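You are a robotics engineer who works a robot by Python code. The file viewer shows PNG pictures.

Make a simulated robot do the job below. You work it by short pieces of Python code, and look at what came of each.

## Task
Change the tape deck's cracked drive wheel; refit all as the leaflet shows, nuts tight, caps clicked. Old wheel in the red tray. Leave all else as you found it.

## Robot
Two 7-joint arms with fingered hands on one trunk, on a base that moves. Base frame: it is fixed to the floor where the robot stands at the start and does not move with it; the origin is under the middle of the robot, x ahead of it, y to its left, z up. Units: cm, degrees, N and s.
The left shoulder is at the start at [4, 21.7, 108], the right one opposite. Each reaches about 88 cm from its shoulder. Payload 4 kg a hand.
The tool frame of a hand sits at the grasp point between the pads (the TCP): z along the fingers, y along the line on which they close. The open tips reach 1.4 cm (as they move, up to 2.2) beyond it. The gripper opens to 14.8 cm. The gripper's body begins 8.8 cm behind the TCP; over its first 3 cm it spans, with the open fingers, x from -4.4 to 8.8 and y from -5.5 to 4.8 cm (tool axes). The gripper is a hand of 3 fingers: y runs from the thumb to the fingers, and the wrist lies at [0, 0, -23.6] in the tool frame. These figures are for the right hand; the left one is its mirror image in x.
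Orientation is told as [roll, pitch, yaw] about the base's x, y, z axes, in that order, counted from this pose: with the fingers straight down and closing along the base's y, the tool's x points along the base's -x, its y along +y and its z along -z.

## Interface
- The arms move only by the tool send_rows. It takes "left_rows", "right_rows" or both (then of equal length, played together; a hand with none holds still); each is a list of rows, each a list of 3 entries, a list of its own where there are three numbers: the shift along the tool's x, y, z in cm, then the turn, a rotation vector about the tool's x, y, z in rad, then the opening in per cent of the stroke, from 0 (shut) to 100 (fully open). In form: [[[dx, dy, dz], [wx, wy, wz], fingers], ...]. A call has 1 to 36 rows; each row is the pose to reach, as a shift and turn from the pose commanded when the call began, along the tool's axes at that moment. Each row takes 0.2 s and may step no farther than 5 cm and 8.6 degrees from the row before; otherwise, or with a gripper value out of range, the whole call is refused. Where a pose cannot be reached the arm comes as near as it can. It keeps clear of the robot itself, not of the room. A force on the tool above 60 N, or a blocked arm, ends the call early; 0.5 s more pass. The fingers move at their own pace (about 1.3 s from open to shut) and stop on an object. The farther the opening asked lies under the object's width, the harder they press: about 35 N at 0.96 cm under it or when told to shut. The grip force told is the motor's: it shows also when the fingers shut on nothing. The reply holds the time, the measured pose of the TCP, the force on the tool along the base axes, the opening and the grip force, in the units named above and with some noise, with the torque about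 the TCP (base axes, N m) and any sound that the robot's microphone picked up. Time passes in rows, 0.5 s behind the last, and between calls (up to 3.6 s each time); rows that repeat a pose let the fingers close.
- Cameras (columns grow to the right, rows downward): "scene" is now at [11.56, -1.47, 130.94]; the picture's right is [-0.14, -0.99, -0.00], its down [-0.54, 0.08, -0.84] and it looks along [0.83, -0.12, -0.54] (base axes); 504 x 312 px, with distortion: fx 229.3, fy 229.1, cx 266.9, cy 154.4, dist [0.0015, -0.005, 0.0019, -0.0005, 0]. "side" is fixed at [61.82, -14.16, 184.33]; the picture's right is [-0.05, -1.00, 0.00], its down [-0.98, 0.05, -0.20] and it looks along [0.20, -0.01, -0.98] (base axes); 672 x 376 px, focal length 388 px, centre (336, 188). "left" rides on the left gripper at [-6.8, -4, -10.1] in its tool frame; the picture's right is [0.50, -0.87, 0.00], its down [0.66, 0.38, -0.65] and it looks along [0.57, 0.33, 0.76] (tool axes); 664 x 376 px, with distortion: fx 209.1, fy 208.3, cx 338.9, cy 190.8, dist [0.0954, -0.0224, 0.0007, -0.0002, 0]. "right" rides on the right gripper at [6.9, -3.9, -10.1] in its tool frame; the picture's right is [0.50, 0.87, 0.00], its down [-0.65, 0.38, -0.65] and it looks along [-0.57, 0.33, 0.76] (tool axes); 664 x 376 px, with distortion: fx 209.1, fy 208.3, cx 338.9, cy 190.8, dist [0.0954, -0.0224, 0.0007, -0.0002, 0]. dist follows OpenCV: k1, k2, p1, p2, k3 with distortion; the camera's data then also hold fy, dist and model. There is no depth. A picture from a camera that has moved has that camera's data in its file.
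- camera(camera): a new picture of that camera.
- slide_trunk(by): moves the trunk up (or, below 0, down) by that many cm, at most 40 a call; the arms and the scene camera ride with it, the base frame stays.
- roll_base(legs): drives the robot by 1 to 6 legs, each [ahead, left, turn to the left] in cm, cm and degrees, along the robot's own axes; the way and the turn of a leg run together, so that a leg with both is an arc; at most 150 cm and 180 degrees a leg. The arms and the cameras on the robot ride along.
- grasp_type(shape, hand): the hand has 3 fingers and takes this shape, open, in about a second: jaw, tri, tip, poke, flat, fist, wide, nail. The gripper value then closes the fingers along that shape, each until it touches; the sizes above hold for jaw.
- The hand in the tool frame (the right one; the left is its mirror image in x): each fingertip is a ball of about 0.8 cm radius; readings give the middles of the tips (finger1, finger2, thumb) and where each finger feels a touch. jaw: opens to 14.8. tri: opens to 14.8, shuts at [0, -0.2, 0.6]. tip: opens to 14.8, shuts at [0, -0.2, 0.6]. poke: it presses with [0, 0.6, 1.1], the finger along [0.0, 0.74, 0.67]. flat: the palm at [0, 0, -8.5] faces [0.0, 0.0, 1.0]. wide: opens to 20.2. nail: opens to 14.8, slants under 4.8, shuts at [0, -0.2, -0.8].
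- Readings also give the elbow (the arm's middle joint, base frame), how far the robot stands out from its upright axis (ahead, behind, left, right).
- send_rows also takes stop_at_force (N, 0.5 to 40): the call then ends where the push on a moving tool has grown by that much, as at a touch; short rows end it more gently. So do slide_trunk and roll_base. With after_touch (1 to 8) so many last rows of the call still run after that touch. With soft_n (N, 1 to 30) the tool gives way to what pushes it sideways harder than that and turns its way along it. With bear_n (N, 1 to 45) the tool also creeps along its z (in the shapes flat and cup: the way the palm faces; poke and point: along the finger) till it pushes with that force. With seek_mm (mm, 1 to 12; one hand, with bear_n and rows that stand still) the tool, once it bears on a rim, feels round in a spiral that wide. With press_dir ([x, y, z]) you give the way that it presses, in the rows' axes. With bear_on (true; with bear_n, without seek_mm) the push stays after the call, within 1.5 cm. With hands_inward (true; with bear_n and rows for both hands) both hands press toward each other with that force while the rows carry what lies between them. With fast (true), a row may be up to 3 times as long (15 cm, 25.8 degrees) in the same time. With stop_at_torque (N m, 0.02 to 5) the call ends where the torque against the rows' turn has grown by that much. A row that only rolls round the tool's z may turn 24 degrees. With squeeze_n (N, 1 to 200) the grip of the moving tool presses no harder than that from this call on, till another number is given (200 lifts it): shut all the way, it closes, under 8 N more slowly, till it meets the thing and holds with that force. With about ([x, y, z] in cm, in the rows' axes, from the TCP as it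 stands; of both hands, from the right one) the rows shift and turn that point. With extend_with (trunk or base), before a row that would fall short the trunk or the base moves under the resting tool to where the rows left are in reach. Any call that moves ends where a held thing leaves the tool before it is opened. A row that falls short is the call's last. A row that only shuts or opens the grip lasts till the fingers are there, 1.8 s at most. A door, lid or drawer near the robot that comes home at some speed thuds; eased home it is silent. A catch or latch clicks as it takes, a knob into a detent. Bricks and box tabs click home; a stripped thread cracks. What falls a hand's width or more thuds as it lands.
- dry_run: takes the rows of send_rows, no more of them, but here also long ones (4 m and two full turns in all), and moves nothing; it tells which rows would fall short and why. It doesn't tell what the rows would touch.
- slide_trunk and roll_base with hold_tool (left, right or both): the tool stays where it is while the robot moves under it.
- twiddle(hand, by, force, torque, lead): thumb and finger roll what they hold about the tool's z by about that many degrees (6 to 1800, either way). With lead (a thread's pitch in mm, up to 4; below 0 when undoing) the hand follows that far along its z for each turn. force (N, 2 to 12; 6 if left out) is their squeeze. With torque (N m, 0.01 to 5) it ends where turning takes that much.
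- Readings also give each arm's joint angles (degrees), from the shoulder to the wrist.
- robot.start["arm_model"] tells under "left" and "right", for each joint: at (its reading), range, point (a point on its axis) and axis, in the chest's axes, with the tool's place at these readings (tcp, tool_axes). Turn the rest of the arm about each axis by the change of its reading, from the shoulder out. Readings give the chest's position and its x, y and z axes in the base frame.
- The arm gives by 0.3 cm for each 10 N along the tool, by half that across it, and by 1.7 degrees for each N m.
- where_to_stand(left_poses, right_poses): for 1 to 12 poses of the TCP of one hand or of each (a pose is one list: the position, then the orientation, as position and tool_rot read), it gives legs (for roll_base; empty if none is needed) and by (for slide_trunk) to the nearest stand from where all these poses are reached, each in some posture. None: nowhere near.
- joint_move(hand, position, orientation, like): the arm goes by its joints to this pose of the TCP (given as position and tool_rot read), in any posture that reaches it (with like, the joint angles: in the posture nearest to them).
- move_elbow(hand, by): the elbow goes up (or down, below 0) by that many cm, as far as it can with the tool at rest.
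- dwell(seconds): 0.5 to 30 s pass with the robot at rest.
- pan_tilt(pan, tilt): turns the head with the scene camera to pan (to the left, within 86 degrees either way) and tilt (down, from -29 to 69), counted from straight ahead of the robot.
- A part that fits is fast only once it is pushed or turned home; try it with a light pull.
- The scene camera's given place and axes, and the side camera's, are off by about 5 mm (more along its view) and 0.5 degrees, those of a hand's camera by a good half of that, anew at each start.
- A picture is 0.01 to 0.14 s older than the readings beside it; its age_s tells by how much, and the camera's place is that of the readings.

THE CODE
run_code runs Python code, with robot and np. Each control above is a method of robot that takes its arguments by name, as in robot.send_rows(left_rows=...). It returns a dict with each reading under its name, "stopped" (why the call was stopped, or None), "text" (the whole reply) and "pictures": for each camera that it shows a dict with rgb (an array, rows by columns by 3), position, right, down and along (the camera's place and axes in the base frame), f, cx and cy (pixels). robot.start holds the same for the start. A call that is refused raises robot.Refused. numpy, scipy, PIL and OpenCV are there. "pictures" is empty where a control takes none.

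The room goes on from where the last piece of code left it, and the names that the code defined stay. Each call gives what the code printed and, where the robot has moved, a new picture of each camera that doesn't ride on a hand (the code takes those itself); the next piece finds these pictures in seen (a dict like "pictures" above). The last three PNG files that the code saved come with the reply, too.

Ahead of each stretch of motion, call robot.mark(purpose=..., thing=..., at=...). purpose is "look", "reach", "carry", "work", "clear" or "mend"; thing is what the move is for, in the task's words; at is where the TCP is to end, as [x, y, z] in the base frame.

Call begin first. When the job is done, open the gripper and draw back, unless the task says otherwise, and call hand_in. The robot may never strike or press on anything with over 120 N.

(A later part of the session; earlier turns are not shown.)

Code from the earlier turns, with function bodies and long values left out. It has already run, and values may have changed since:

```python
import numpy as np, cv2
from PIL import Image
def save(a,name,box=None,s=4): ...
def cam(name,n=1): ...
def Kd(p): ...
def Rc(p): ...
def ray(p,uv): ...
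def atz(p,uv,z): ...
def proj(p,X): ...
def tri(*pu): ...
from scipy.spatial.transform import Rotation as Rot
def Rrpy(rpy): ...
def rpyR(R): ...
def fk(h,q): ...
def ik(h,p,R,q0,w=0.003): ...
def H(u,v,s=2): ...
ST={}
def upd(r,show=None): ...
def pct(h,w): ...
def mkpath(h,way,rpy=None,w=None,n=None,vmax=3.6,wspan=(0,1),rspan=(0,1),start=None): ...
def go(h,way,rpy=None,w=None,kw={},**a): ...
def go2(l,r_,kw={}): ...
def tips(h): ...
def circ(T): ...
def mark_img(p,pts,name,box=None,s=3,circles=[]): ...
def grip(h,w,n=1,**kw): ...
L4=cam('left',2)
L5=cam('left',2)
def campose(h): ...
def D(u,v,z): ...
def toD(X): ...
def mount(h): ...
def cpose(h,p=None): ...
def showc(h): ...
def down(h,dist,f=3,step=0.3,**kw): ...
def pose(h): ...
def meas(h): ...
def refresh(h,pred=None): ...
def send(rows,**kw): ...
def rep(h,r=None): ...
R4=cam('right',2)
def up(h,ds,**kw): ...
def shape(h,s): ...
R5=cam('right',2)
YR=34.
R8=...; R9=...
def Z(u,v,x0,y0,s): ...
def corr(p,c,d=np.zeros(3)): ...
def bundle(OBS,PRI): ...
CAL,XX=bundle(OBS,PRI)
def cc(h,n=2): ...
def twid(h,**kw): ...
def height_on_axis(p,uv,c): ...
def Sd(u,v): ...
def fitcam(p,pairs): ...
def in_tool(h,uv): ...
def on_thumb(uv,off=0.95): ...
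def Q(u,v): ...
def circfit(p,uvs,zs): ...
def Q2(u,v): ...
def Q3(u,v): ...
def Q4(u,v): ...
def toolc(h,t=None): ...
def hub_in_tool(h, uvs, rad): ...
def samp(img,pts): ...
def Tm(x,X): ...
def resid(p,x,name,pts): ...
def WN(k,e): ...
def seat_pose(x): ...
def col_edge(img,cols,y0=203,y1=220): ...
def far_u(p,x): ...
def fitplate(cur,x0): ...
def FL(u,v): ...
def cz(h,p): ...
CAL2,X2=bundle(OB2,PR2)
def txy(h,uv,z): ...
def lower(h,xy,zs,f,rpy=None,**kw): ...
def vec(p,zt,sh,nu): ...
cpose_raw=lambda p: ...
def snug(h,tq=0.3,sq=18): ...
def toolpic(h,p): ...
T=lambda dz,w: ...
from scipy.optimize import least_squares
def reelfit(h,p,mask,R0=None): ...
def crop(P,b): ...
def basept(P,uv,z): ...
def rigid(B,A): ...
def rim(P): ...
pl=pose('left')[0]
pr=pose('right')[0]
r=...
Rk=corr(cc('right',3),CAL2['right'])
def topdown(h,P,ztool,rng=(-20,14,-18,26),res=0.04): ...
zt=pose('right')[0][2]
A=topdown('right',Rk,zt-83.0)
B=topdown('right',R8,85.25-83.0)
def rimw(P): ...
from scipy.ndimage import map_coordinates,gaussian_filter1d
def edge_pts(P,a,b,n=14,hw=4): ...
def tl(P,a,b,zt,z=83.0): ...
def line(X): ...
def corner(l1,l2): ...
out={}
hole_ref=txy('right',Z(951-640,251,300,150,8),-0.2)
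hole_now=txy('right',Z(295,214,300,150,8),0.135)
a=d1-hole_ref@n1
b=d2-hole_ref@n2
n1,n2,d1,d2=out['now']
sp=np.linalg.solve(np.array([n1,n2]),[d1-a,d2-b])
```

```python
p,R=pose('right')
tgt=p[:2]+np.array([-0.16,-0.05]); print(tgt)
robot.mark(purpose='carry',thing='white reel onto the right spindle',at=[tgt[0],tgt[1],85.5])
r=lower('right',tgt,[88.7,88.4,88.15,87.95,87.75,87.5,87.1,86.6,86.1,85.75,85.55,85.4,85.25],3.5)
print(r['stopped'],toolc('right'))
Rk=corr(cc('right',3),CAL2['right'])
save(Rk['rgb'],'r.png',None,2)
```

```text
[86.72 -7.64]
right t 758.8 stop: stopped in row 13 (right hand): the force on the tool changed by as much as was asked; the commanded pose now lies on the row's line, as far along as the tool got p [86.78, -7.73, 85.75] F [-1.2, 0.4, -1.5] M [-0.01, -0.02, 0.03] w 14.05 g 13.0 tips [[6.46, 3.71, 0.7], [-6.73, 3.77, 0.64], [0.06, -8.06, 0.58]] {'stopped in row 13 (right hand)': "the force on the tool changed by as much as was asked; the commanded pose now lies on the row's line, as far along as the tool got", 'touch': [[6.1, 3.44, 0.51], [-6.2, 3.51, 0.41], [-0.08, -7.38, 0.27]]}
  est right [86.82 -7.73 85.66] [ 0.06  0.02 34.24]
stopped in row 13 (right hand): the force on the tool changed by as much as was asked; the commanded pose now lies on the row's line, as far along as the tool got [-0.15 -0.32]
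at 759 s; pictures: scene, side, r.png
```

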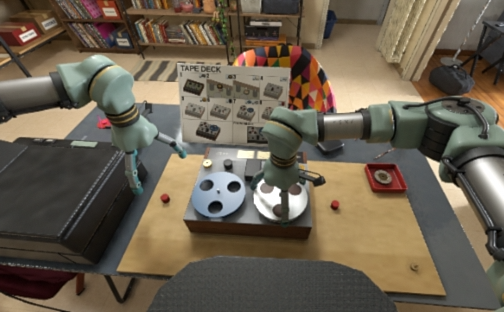

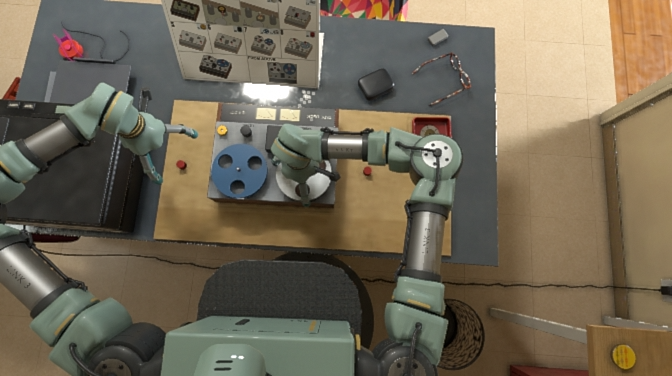

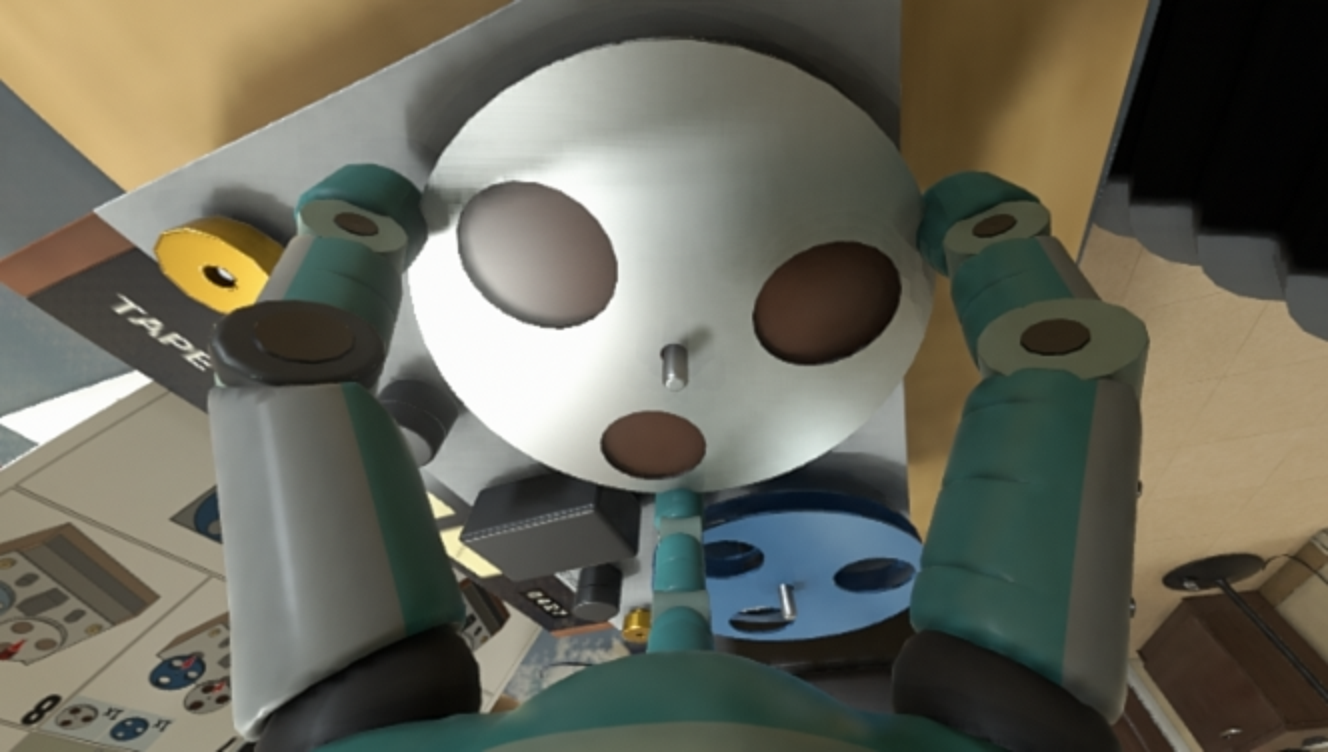

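```python
S=corr(cam('side',3),CAL['side'])
def redc(S,c0):
    u=proj(S,c0); x0,y0=int(u[0])-8,int(u[1])-8; a=S['rgb'][y0:y0+17,x0:x0+17].astype(float)
    w=np.clip(a[...,0]/(a[...,1]+5)-1.7,0,None); yy,xx=np.mgrid[0:17,0:17]
    return atz(S,(x0+(w*xx).sum()/w.sum(),y0+(w*yy).sum()/w.sum()),75.7)
print(redc(S,[93.5,28.3,76]),redc(S,[89.4,-25.6,76]))
robot.mark(purpose='clear',thing='white reel',at=[89.0,-22,92])
r=grip('right',16.0)
pr=pose('right')[0]
r=go('right',[[pr[0],pr[1],88],[87.2,-10,91.5],[89.0,-23,91.5]],[0,0,24],w=14,wspan=(0.4,1))
print(r['stopped'])
robot.mark(purpose='reach',thing='the two red caps',at=[93.5,28.35,79.3])
shape('left','tip'); shape('right','tip')
r=go2(dict(way=[[93.3,27.8,89],[93.5,28.35,84],[93.5,28.35,79.3]],rpy=[0,0,24],w=3.8,wspan=(0,0.3)),
      dict(way=[[89.3,-25.3,88],[89.36,-25.6,84],[89.36,-25.6,79.3]],rpy=[0,0,24],w=3.8,wspan=(0,0.3),),kw={}) if False else None
pl=pose('left')[0]; pr=pose('right')[0]
L=mkpath('left',[[93.3,27.8,90],[93.5,28.35,85],[93.5,28.35,79.3]],[0,0,24],3.8,n=10,wspan=(0,0.2))
Rr=mkpath('right',[[89.3,-25.3,89.5],[89.36,-25.6,85],[89.36,-25.6,79.3]],[0,0,24],3.8,n=10,wspan=(0,0.2))
r=send({'left':L,'right':Rr}); print(r['stopped'])
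Lk=corr(cc('left',2),CAL2['left']); Rk=corr(cc('right',2),CAL2['right'])
save(np.hstack([crop(Lk,(290,100,390,210)),crop(Rk,(290,100,390,210))]),'lr.png',None,7)
```

```text
[93.37 27.94 75.7 ] [ 89.41 -25.55  75.7 ]
right t 760.2 stop: None p [86.78, -7.74, 85.73] F [-0.6, 0.0, 0.2] M [0.01, 0.01, 0.01] w 15.81 g 0.0 tips [[7.6, 4.42, 0.25], [-7.58, 4.43, 0.34], [0.05, -8.89, 0.21]] {'mean force': [-0.21, 0.3, 0.0]}
  est right [86.82 -7.74 85.65] [ 0.08  0.02 34.24]
right t 762.4 stop: None p [88.71, -22.95, 91.35] F [-0.2, 0.4, -0.4] M [0.01, -0.02, 0.02] w 13.82 g 0.0 tips [[6.58, 3.81, 0.71], [-6.52, 3.84, 0.7], [0.0, -7.74, 0.56]] 
  est right [ 88.88 -22.97  91.42] [-0.31 -0.07 23.6 ]
None
left t 763.3 stop: None p [92.98, 26.04, 93.07] F [-0.9, -0.9, 0.3] M [-0.03, 0.01, 0.0] w 14.68 g 0.1 tips [[-7.05, 4.04, 0.65], [7.07, 4.15, 0.59], [-0.02, -8.18, 0.57]] 
right t 764.2 stop: None p [88.7, -22.94, 91.33] F [0.3, -0.5, 0.5] M [-0.03, 0.02, 0.04] w 14.68 g 0.1 tips [[7.08, 4.1, 0.65], [-7.1, 4.06, 0.65], [0.03, -8.23, 0.57]] 
left t 766.7 stop: None p [93.72, 28.35, 79.21] F [-1.0, -0.2, 0.1] M [-0.02, 0.01, -0.03] w 3.96 g 0.1 tips [[-2.17, 1.16, 0.47], [2.09, 1.2, 0.55], [-0.02, -2.77, 0.46]] 
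right t 766.7 stop: None p [89.34, -25.48, 79.32] F [-0.6, -0.5, -0.1] M [0.01, 0.03, 0.02] w 3.87 g 0.0 tips [[2.0, 1.16, 0.48], [-1.94, 1.16, 0.51], [0.01, -2.75, 0.5]] 
  est left [93.56 28.35 79.25] [-0.05  0.03 24.03]
  est right [ 89.34 -25.5   79.29] [ 0.21  0.01 24.21]
None
at 767 s; pictures: scene, side, lr.png
```

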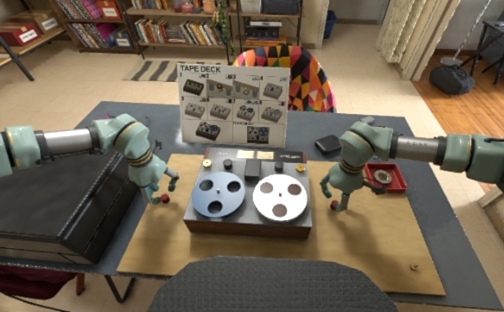

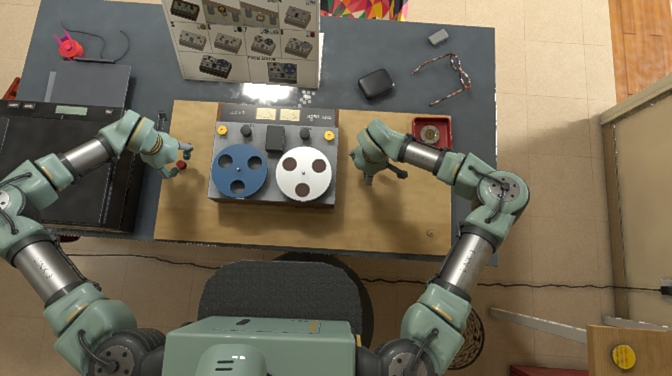

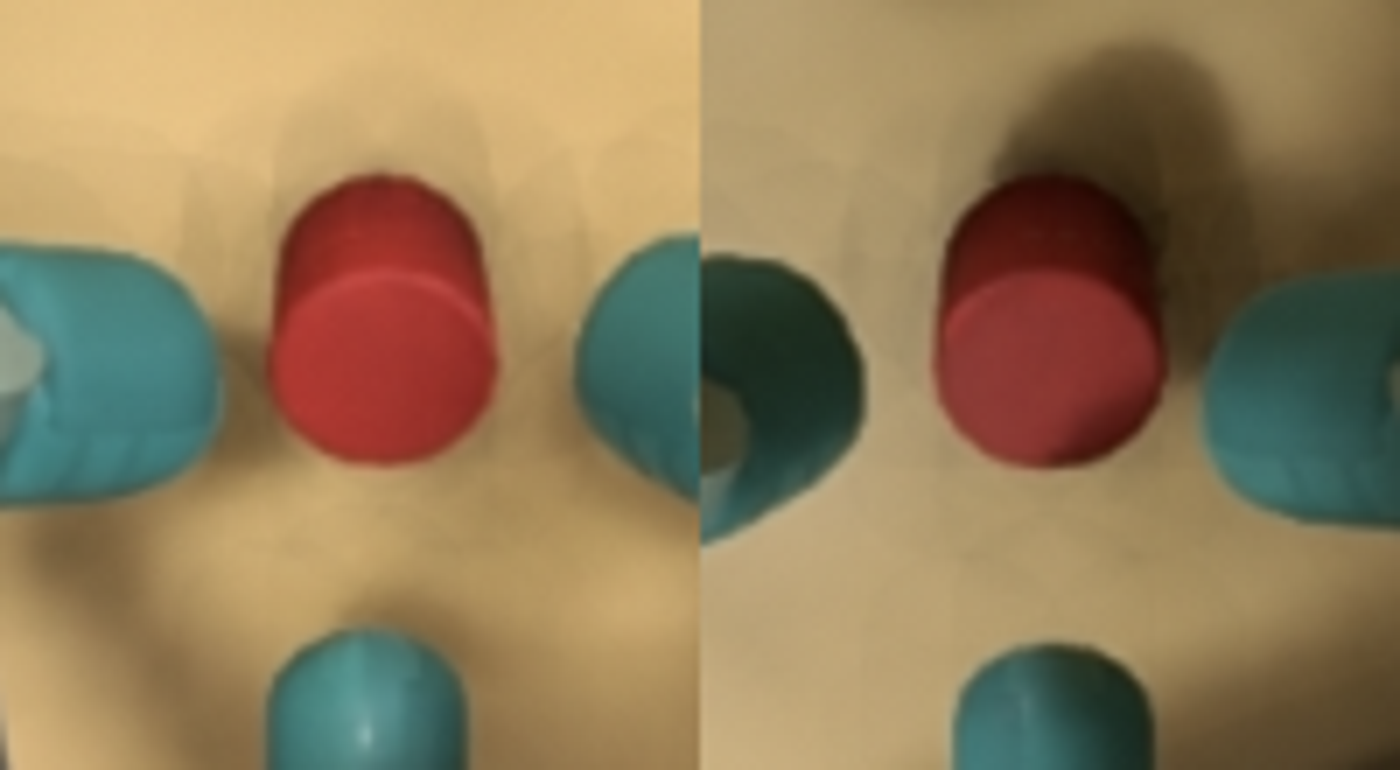

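```python
CAP={}
for h,P,top,bot in(('left',Lk,(384,367),(383,173)),('right',Rk,(351,369),(348,174))):
    zt=pose(h)[0][2]; q=toolpic(h,P)
    for zc in(76.2,76.4,76.6):
        c=txy(h,Z(*top,290,100,7),zt-zc); rad=np.linalg.norm(txy(h,Z(top[0]+113,top[1]-4,290,100,7),zt-zc)-c)
        e=txy(h,Z(*bot,290,100,7),zt-74.2); print(h,zc,c,round(rad,2),round(np.linalg.norm(e-c),2))
save(np.hstack([crop(L4,(290,110,390,230)),crop(R4,(290,110,390,230))]),'a.png',None,6)
save(np.hstack([crop(L5,(290,110,390,230)),crop(R5,(290,110,390,230))]),'b.png',None,6)
```

```text
left 76.2 [ 0.07 -0.14] 1.15 1.17
left 76.4 [-0.04 -0.19] 1.14 1.05
left 76.6 [-0.14 -0.25] 1.12 0.93
right 76.2 [ 0.24 -0.1 ] 1.14 1.16
right 76.4 [ 0.34 -0.16] 1.12 1.04
right 76.6 [ 0.44 -0.22] 1.1 0.92
at 767 s; pictures: a.png, b.png
```

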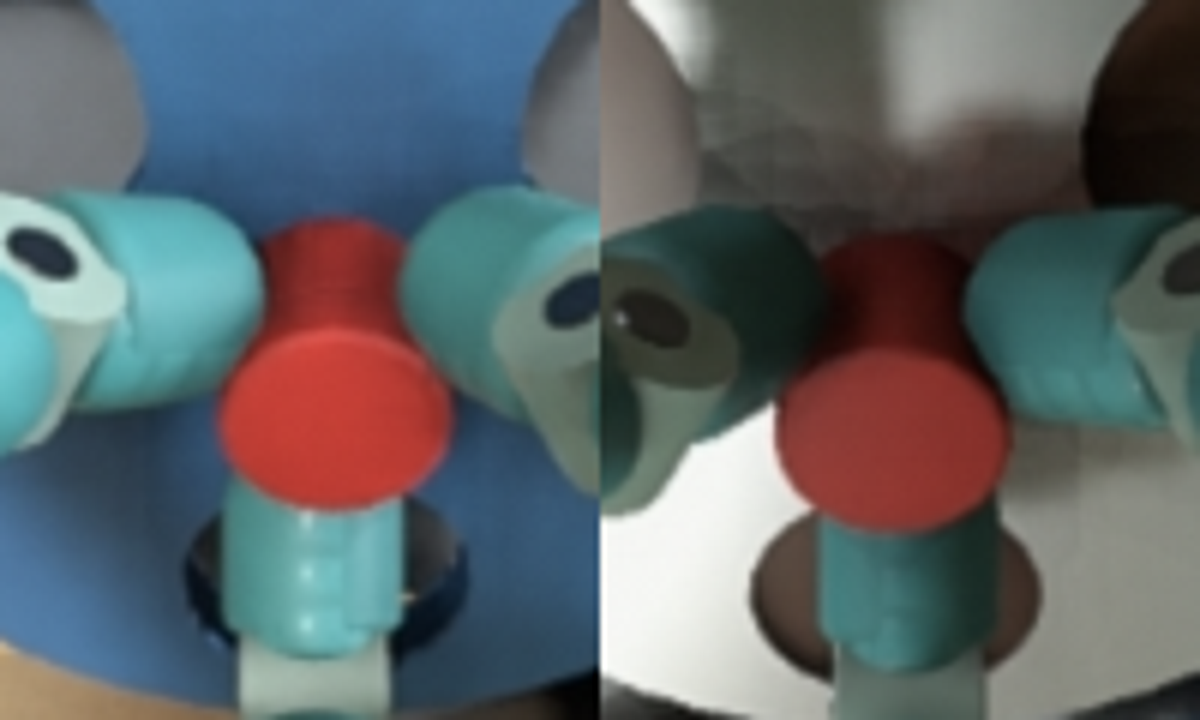

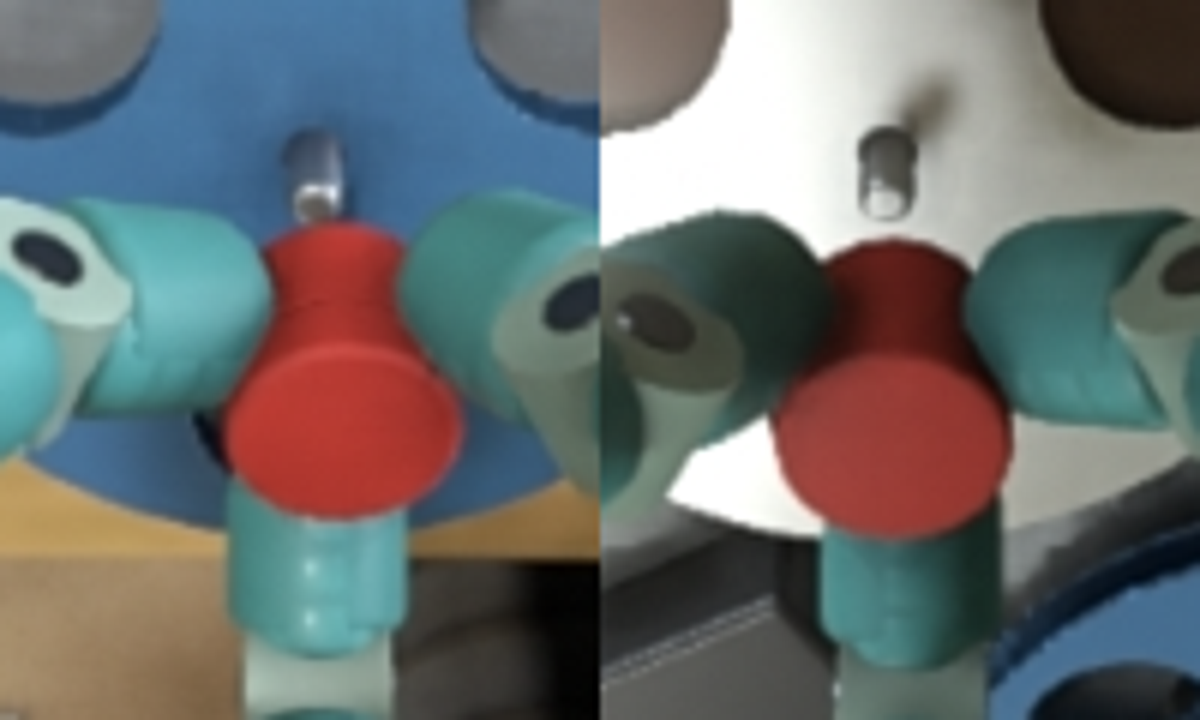

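```python
pl,Rl=pose('left'); pr,Rr_=pose('right')
tl_=pl+Rl@np.array([0.03,-0.18,0]); tr_=pr+Rr_@np.array([0.17,-0.08,0])
robot.mark(purpose='reach',thing='the two red caps',at=[tl_[0],tl_[1],75.9])
r=go2(dict(way=[[tl_[0],tl_[1],77.6],[tl_[0],tl_[1],75.9]],rpy=[0,0,24]),dict(way=[[tr_[0],tr_[1],77.6],[tr_[0],tr_[1],75.9]],rpy=[0,0,24]),kw=dict(stop_at_force=5))
print(r['stopped'])
if r['stopped'] is None:
    r=send({h:[[[0,0,0],[0,0,0],0]] for h in('left','right')},squeeze_n=9)
    for h in('left','right'): print(h,toolc(h),circ(ST[h+'_fingertips'])[1])
Lk=corr(cc('left',2),CAL2['left']); Rk=corr(cc('right',2),CAL2['right'])
save(np.hstack([crop(Lk,(290,110,390,230)),crop(Rk,(290,110,390,230))]),'a.png',None,6)
```

```text
left t 768.5 stop: None p [93.61, 28.26, 75.95] F [-0.9, -0.1, 0.7] M [0.02, 0.05, 0.01] w 3.66 g 0.1 tips [[-2.32, 1.32, 0.59], [2.29, 1.3, 0.53], [0.0, -2.67, 0.58]] 
right t 768.5 stop: None p [89.36, -25.72, 75.93] F [0.9, 0.3, 0.3] M [-0.05, -0.02, 0.02] w 3.84 g 0.1 tips [[2.31, 1.3, 0.57], [-2.27, 1.46, 0.65], [-0.05, -2.63, 0.65]] 
  est left [93.57 28.26 75.94] [-0.04  0.11 23.97]
  est right [ 89.29 -25.65  75.92] [ 0.23  0.   24.19]
None
left t 770.0 stop: None p [93.6, 28.21, 75.94] F [-0.4, -0.1, 0.7] M [-0.01, 0.02, -0.02] w 1.9 g 7.3 tips [[-1.54, 0.73, 0.57], [1.48, 0.8, 0.57], [0.01, -1.62, 0.65]] {'mean force': [0.16, 0.02, 0.26], 'touch': [[-0.97, 0.38, 0.5], [1.03, 0.51, 0.62], [-0.05, -1.17, 0.39]]}
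right t 770.0 stop: None p [89.36, -25.73, 75.94] F [0.5, -1.0, 0.5] M [0.03, 0.03, -0.01] w 1.98 g 9.5 tips [[1.48, 0.88, 0.54], [-1.55, 0.86, 0.59], [-0.02, -1.63, 0.5]] {'mean force': [-0.03, -0.08, -0.05], 'touch': [[1.09, 0.62, 0.47], [-1.12, 0.47, 0.56], [-0.05, -1.04, 0.52]]}
  est left [93.54 28.27 75.96] [-0.03  0.1  23.97]
  est right [ 89.32 -25.66  75.93] [ 0.23 -0.   24.18]
left [-0.01  0.05] 1.6708719188379233
right [-0.03  0.08] 1.7090793028813611
at 770 s; pictures: scene, side, a.png
```

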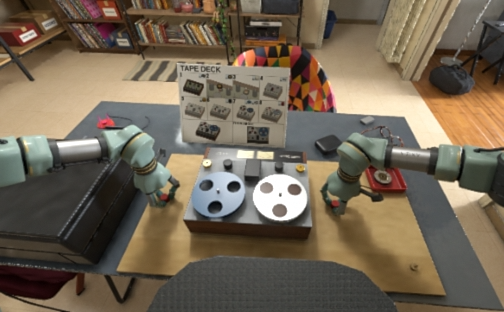

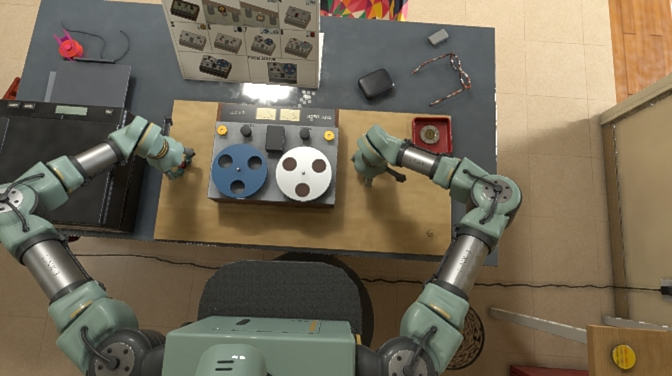

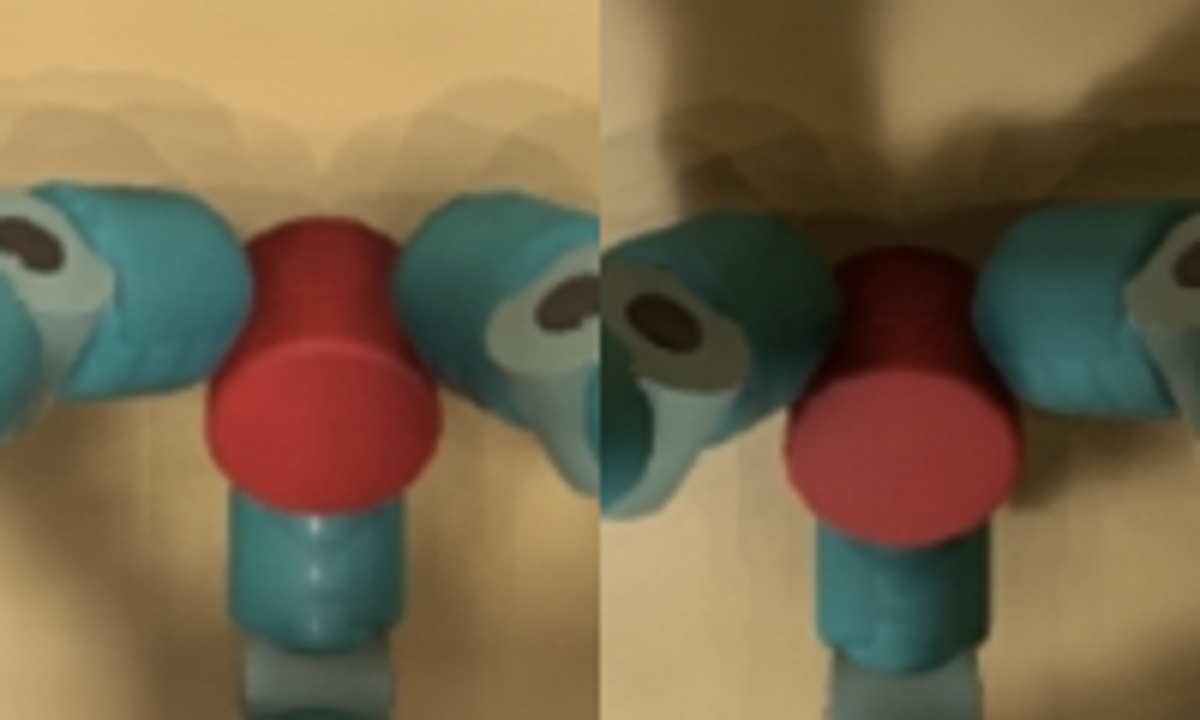

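```python
robot.mark(purpose='carry',thing='left red cap to the left spindle',at=[88.5,9.1,91.0])
pl=pose('left')[0]
r=go('left',[[pl[0],pl[1],80],[93,27,87.5],[91,19,91.3],[88.8,10.8,91.5],[88.5,9.1,91.1]],[0,0,24])
print(r['stopped'],toolc('left'))
Lk=corr(cc('left',3),CAL2['left'])
save(np.hstack([crop(Lk,(305,120,385,210)),crop(L5,(305,120,385,210))]),'a.png',None,8)
```

```text
left t 773.8 stop: None p [88.59, 8.94, 91.0] F [-0.3, 0.1, -0.2] M [-0.01, 0.01, -0.02] w 1.89 g 8.3 tips [[-1.38, 0.76, 0.55], [1.48, 0.8, 0.57], [0.01, -1.62, 0.65]] {'touch': [[-1.01, 0.54, 0.55], [1.14, 0.5, 0.71], [-0.01, -1.17, 0.43]]}
  est left [88.48  9.01 91.03] [-0.01  0.07 23.96]
None [0.06 0.01]
at 774 s; pictures: scene, side, a.png
```

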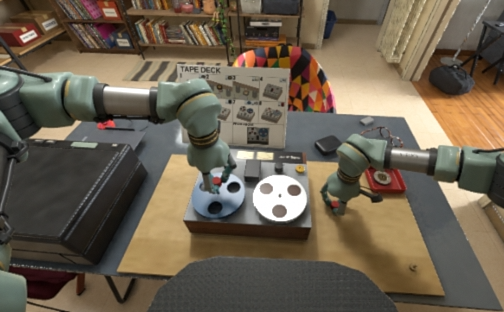

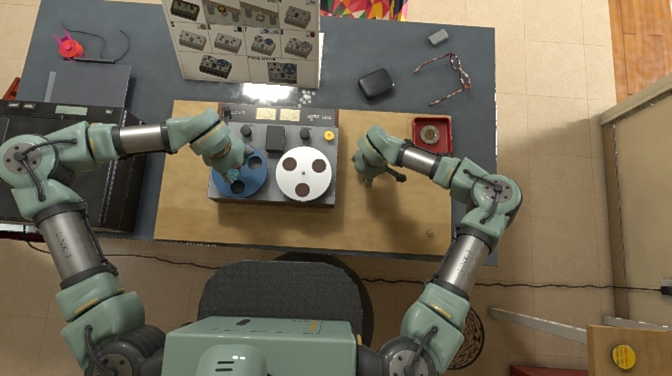

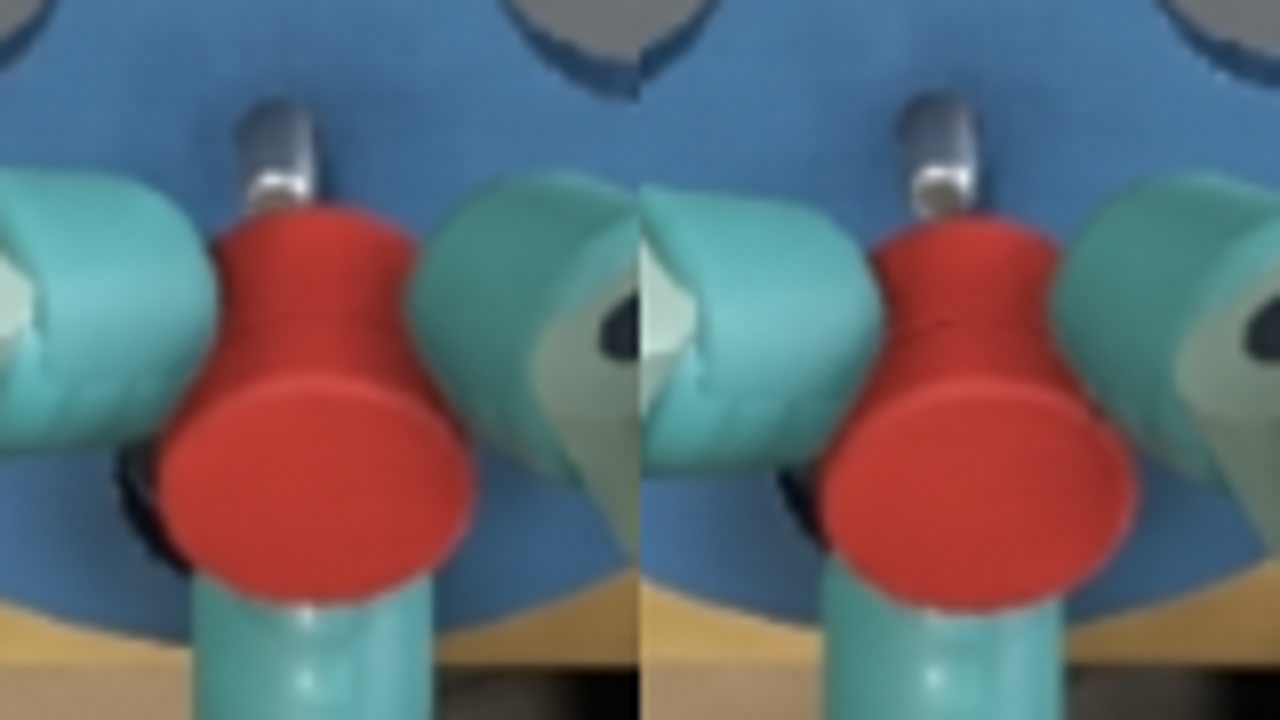

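```python
zt=pose('left')[0][2]
ct=txy('left',Z(317,490,305,120,8),-0.3); print('cap top',ct)
e=txy('left',Z(318,206,305,120,8),1.75); print('edge',e,'bottom centre',e+1.12*np.array([0.87,0.5]))
pin=txy('left',Z(280,200,305,120,8),zt-86.7); print('pin top',pin,'pin foot',txy('left',Z(278,137,305,120,8),zt-85.35))
q=toolpic('left',Lk)
mark_img(q,[],'l.png',(310,125,380,205),12,[(np.r_[ct,-0.3],1.13),(np.r_[ct,1.75],1.13),(np.r_[pin,zt-85.35],0.33),(np.r_[pin,zt-86.7],0.25)])
print('L4 cap',txy('left',Z(336,420,290,110,6),-0.2),'L5 cap',txy('left',Z(339,495,305,120,8),-0.2),'L5 pin',txy('left',Z(302,193,305,120,8),91.33-86.7),L5['position'],L4['position'],Lk['position'])
```

```text
cap top [ 0.01 -0.09]
edge [-1.05 -0.72] bottom centre [-0.08 -0.16]
pin top [-0.    0.22] pin foot [0.02 0.26]
L4 cap [ 0.04 -0.17] L5 cap [ 0.2  -0.18] L5 pin [0.18 0.08] [ 96.53   8.33 101.62] [96.33  8.52 97.53] [ 96.21   8.38 101.05]
at 774 s; pictures: l.png
```

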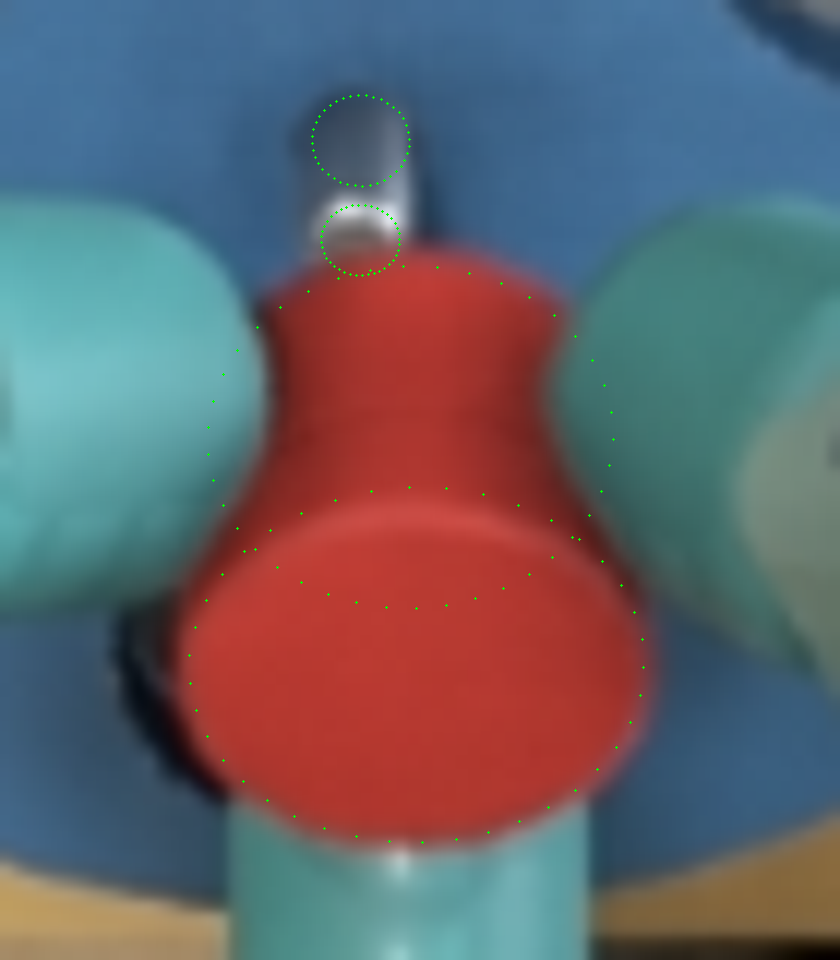

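```python
p,R=pose('left')
tgt=p+R@np.array([0.07,0.37,0]); print(tgt)
robot.mark(purpose='carry',thing='left red cap onto the spindle',at=[tgt[0],tgt[1],87.4])
r=lower('left',tgt[:2],[90.3,89.6,89.1,88.75,88.5,88.3,88.1,87.85,87.6,87.4,87.3],3)
print(r['stopped'],r.get('heard'),toolc('left'))
Lk=corr(cc('left',3),CAL2['left'])
save(np.hstack([crop(Lk,(270,90,420,240)),crop(L4,(270,90,420,240))]),'a.png',None,4.5)
```

```text
[88.27  9.32 91.03]
left t 776.2 stop: stopped in row 8 (left hand): the force on the tool changed by as much as was asked; the commanded pose now lies on the row's line, as far along as the tool got p [88.33, 9.41, 88.47] F [0.5, -0.9, -0.8] M [-0.03, 0.01, 0.03] w 1.91 g 8.8 tips [[-1.41, 0.78, 0.53], [1.52, 0.67, 0.57], [-0.02, -1.84, 0.64]] {'stopped in row 8 (left hand)': "the force on the tool changed by as much as was asked; the commanded pose now lies on the row's line, as far along as the tool got", 'touch': [[-0.95, 0.43, 0.38], [1.15, 0.4, 0.49], [0.08, -1.27, 0.5]]}
  est left [88.29  9.4  88.4 ] [-0.03  0.03 24.  ]
stopped in row 8 (left hand): the force on the tool changed by as much as was asked; the commanded pose now lies on the row's line, as far along as the tool got None [ 0.02 -0.14]
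at 776 s; pictures: scene, side, a.png
```

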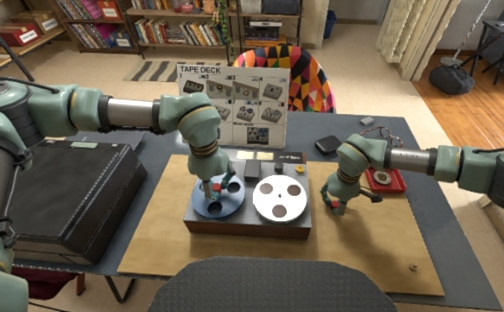

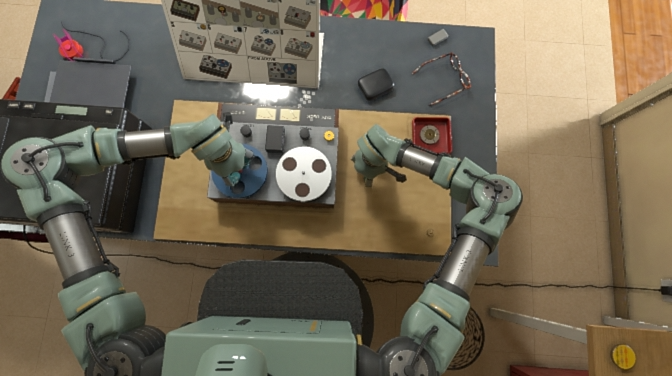

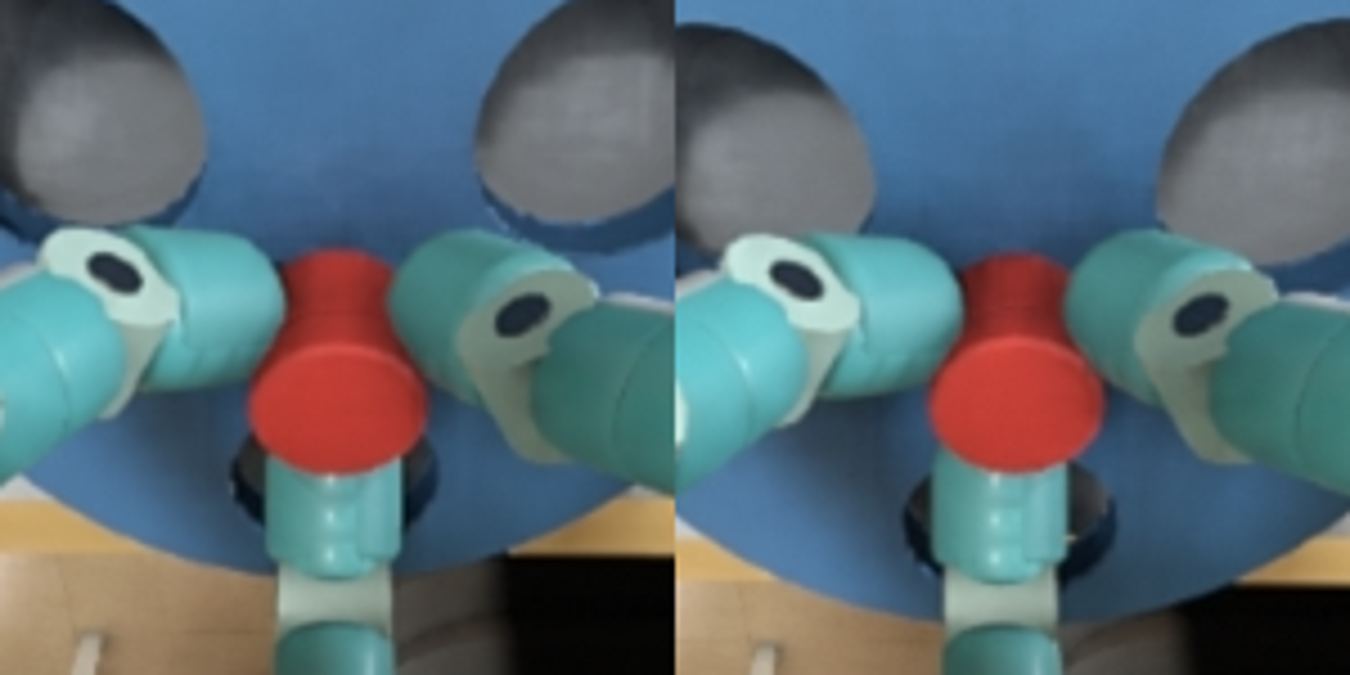

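```python
def bluerim(P,h,ztool,c0,rad=7.25):
    q=toolpic(h,P); a=P['rgb'].astype(float); m=(a[...,2]-a[...,0])/(a.sum(2)+30)*3; pts=[]
    for ang in np.radians(np.arange(0,360,4)):
        d=np.array([np.cos(ang),np.sin(ang)]); rr=np.arange(rad-0.7,rad+0.7,0.02)
        uv=np.array([proj(q,np.r_[c0+r_*d,ztool]) for r_ in rr])
        if uv[:,1].min()<2 or uv[:,1].max()>372: continue
        col=np.array([map_coordinates(a[...,k],[uv[:,1],uv[:,0]],order=1) for k in range(3)]).T
        i,o=col[:10].mean(0),col[-10:].mean(0)
        if not(i[2]-i[0]>35 and i[2]-i[1]>22): continue
        if o[2]-o[0]>18: continue
        v=(col-o)@(i-o)/((i-o)@(i-o)); k=np.where(v>0.5)[0][-1]; pts.append(c0+rr[k]*d)
    return np.array(pts)
zt=pose('left')[0][2]
X=bluerim(Lk,'left',zt-85.4,np.array([0,-0.1]))
f=least_squares(lambda q:np.linalg.norm(X-q[:2],axis=1)-q[2],[0,0,7.2],loss='cauchy',f_scale=0.04); print(f.x,len(X),np.median(np.abs(f.fun)))
X4=bluerim(L4,'left',87.33-85.4,np.array([0,-0.1]))
f4=least_squares(lambda q:np.linalg.norm(X4-q[:2],axis=1)-q[2],[0,0,7.2],loss='cauchy',f_scale=0.04); print('L4',f4.x,len(X4),np.median(np.abs(f4.fun)))
cp=toolpic('left',Lk)['position']
for nm,ff,zz in(('now',f,zt-85.4),('L4',f4,87.33-85.4)):
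    s=7.25/ff.x[2]; print(nm,'centre',cp[:2]+(ff.x[:2]-cp[:2])*s,'z',cp[2]+(zz-cp[2])*s)
save(np.hstack([crop(Lk,(305,120,385,210)),crop(L4,(305,120,385,210))]),'a.png',None,8)
q=toolpic('left',Lk); mark_img(q,[np.r_[x,zt-85.4] for x in X],'b.png',None,2)
```

```text
[-0.03 -0.21  7.24] 56 0.013776241396318056
L4 [ 0.13 -0.1   7.22] 53 0.021570425337928967
now centre [-0.03 -0.2 ] z 3.0061666002596965
L4 centre [ 0.16 -0.09] z 1.9767992716629958
at 776 s; pictures: a.png, b.png
```

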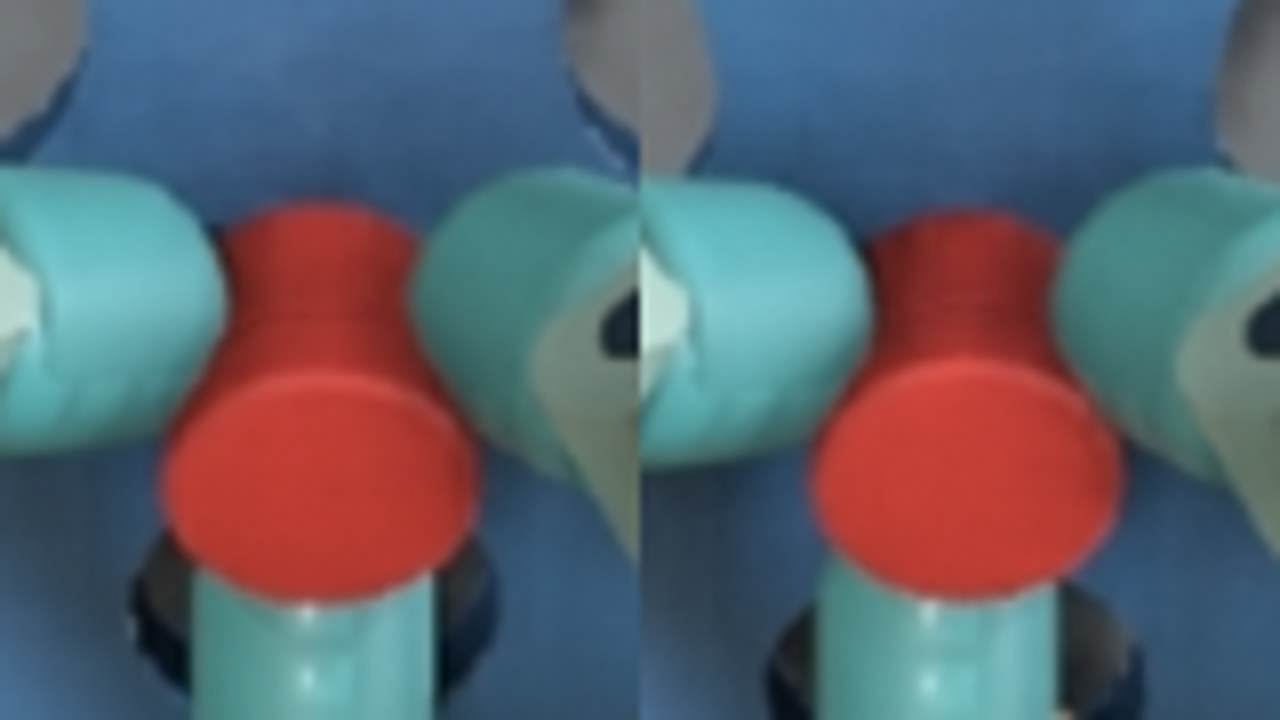

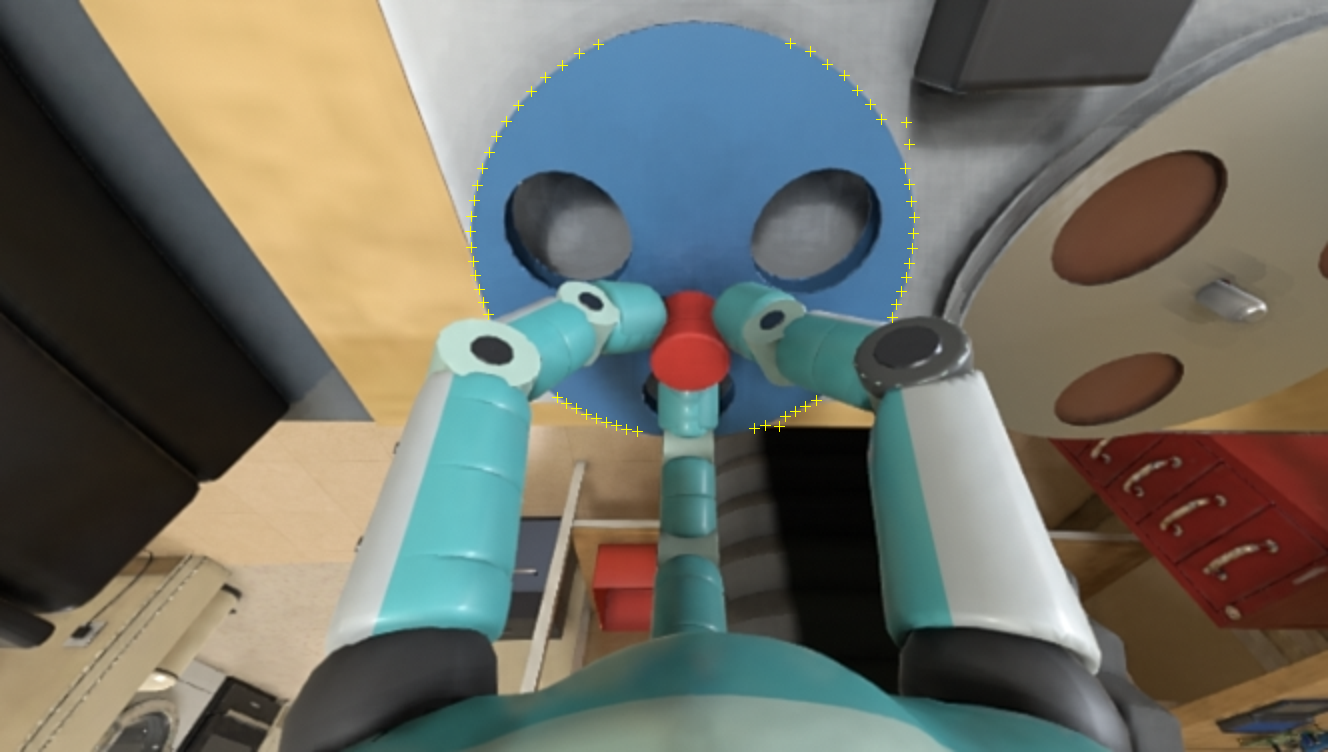

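```python
p,R=pose('left')
robot.mark(purpose='carry',thing='left red cap onto the spindle',at=[p[0],p[1],87.4])
w=np.array([-0.028,0.048,0])
rows=[[[-0.01,-0.04,-0.08],list(w*0.5),0],[[-0.02,-0.07,-0.05],list(w),0]]+[[[-0.02,-0.07,d],list(w),0] for d in(0.15,0.35,0.55,0.75,0.95,1.1)]
r=robot.send_rows(left_rows=rows,about=[-0.05,-0.15,1.75],stop_at_force=5); upd(r,'left'); refresh('left')
print(r['stopped'],r.get('heard'),toolc('left'))
Lk=corr(cc('left',3),CAL2['left'])
save(np.hstack([crop(Lk,(270,90,420,240)),crop(L4,(270,90,420,240))]),'a.png',None,4.5)
```

```text
left t 778.6 stop: stopped in row 8 (left hand): the force on the tool changed by as much as was asked; the commanded pose now lies on the row's line, as far along as the tool got p [88.57, 9.26, 87.5] F [0.5, 0.5, 0.7] M [0.02, 0.01, 0.03] w 1.88 g 8.5 tips [[-1.37, 0.73, 0.59], [1.48, 0.78, 0.58], [-0.03, -1.71, 0.61]] {'stopped in row 8 (left hand)': "the force on the tool changed by as much as was asked; the commanded pose now lies on the row's line, as far along as the tool got", 'touch': [[-1.05, 0.53, 0.52], [0.97, 0.56, 0.56], [-0.01, -1.28, 0.54]]}
  est left [88.55  9.22 87.55] [ 1.75  2.6  24.01]
stopped in row 8 (left hand): the force on the tool changed by as much as was asked; the commanded pose now lies on the row's line, as far along as the tool got None [ 0.07 -0.07]
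at 779 s; pictures: scene, side, a.png
```

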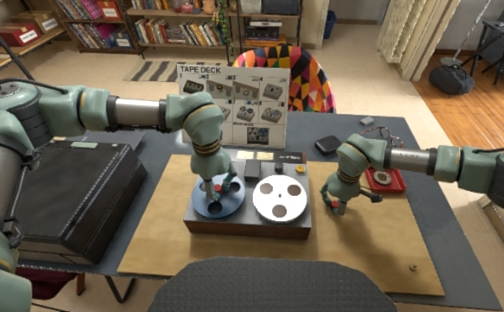

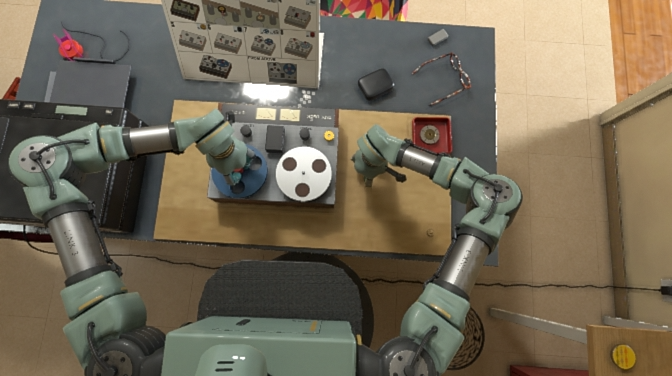

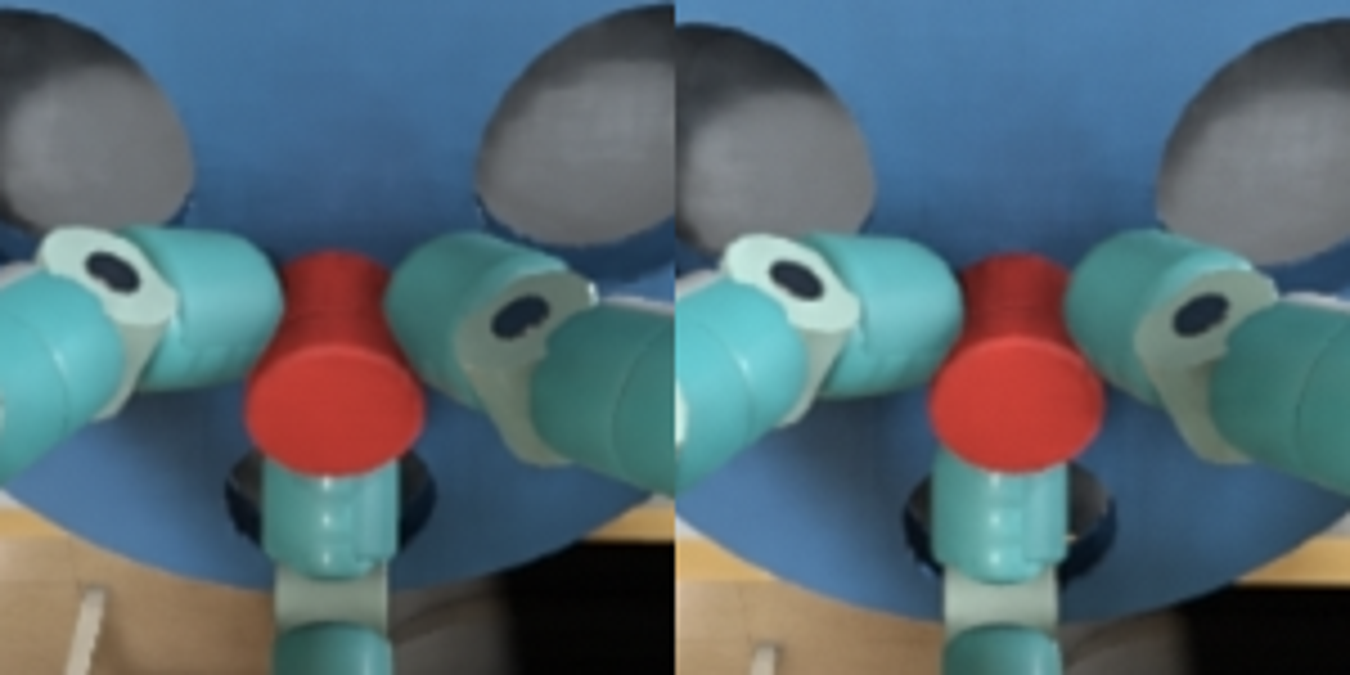

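```python
p,R=pose('left')
c=p+R@np.array([0.03,-0.1,0.5]); print(c)
robot.mark(purpose='work',thing='press left red cap home',at=[c[0],c[1],88.9])
rv=Rot.from_matrix(R.T@Rrpy([0,0,24])).as_rotvec()
def T(xy,z,w,a): return [list(R.T@(np.r_[xy[0],xy[1],z]-p)),list(rv*a),pct('left',w)]
r=send({'left':[T(p,p[2],3.2,0),T(p,p[2]+0.3,3.4,0.2),T(c,88.8,3.4,0.6),T(c,89.8,3.4,1),T(c,90.3,2.6,1),T(c,90.4,1.2,1),T(c,90.4,0.1,1)]})
Lk=corr(cc('left',2),CAL2['left'])
zt=pose('left')[0][2]
X=bluerim(Lk,'left',zt-85.4,np.array([0,-0.1]))
f=least_squares(lambda q:np.linalg.norm(X-q[:2],axis=1)-q[2],[0,0,7.2],loss='cauchy',f_scale=0.04); print(f.x,len(X),toolc('left'))
save(crop(Lk,(270,90,420,240)),'a.png',None,5)
```

```text
[88.53  9.12 87.05]
left t 782.0 stop: None p [88.66, 9.13, 90.28] F [-0.2, 0.2, 0.4] M [0.01, -0.02, -0.01] w 0.0 g 9.1 tips [[-0.64, 0.44, 0.53], [0.58, 0.31, 0.67], [0.13, -0.7, 0.61]] 
  est left [88.51  9.11 90.38] [-0.15  0.13 24.06]
[-0.01  0.07  7.23] 54 [-0.07 -0.01]
at 782 s; pictures: scene, side, a.png
```

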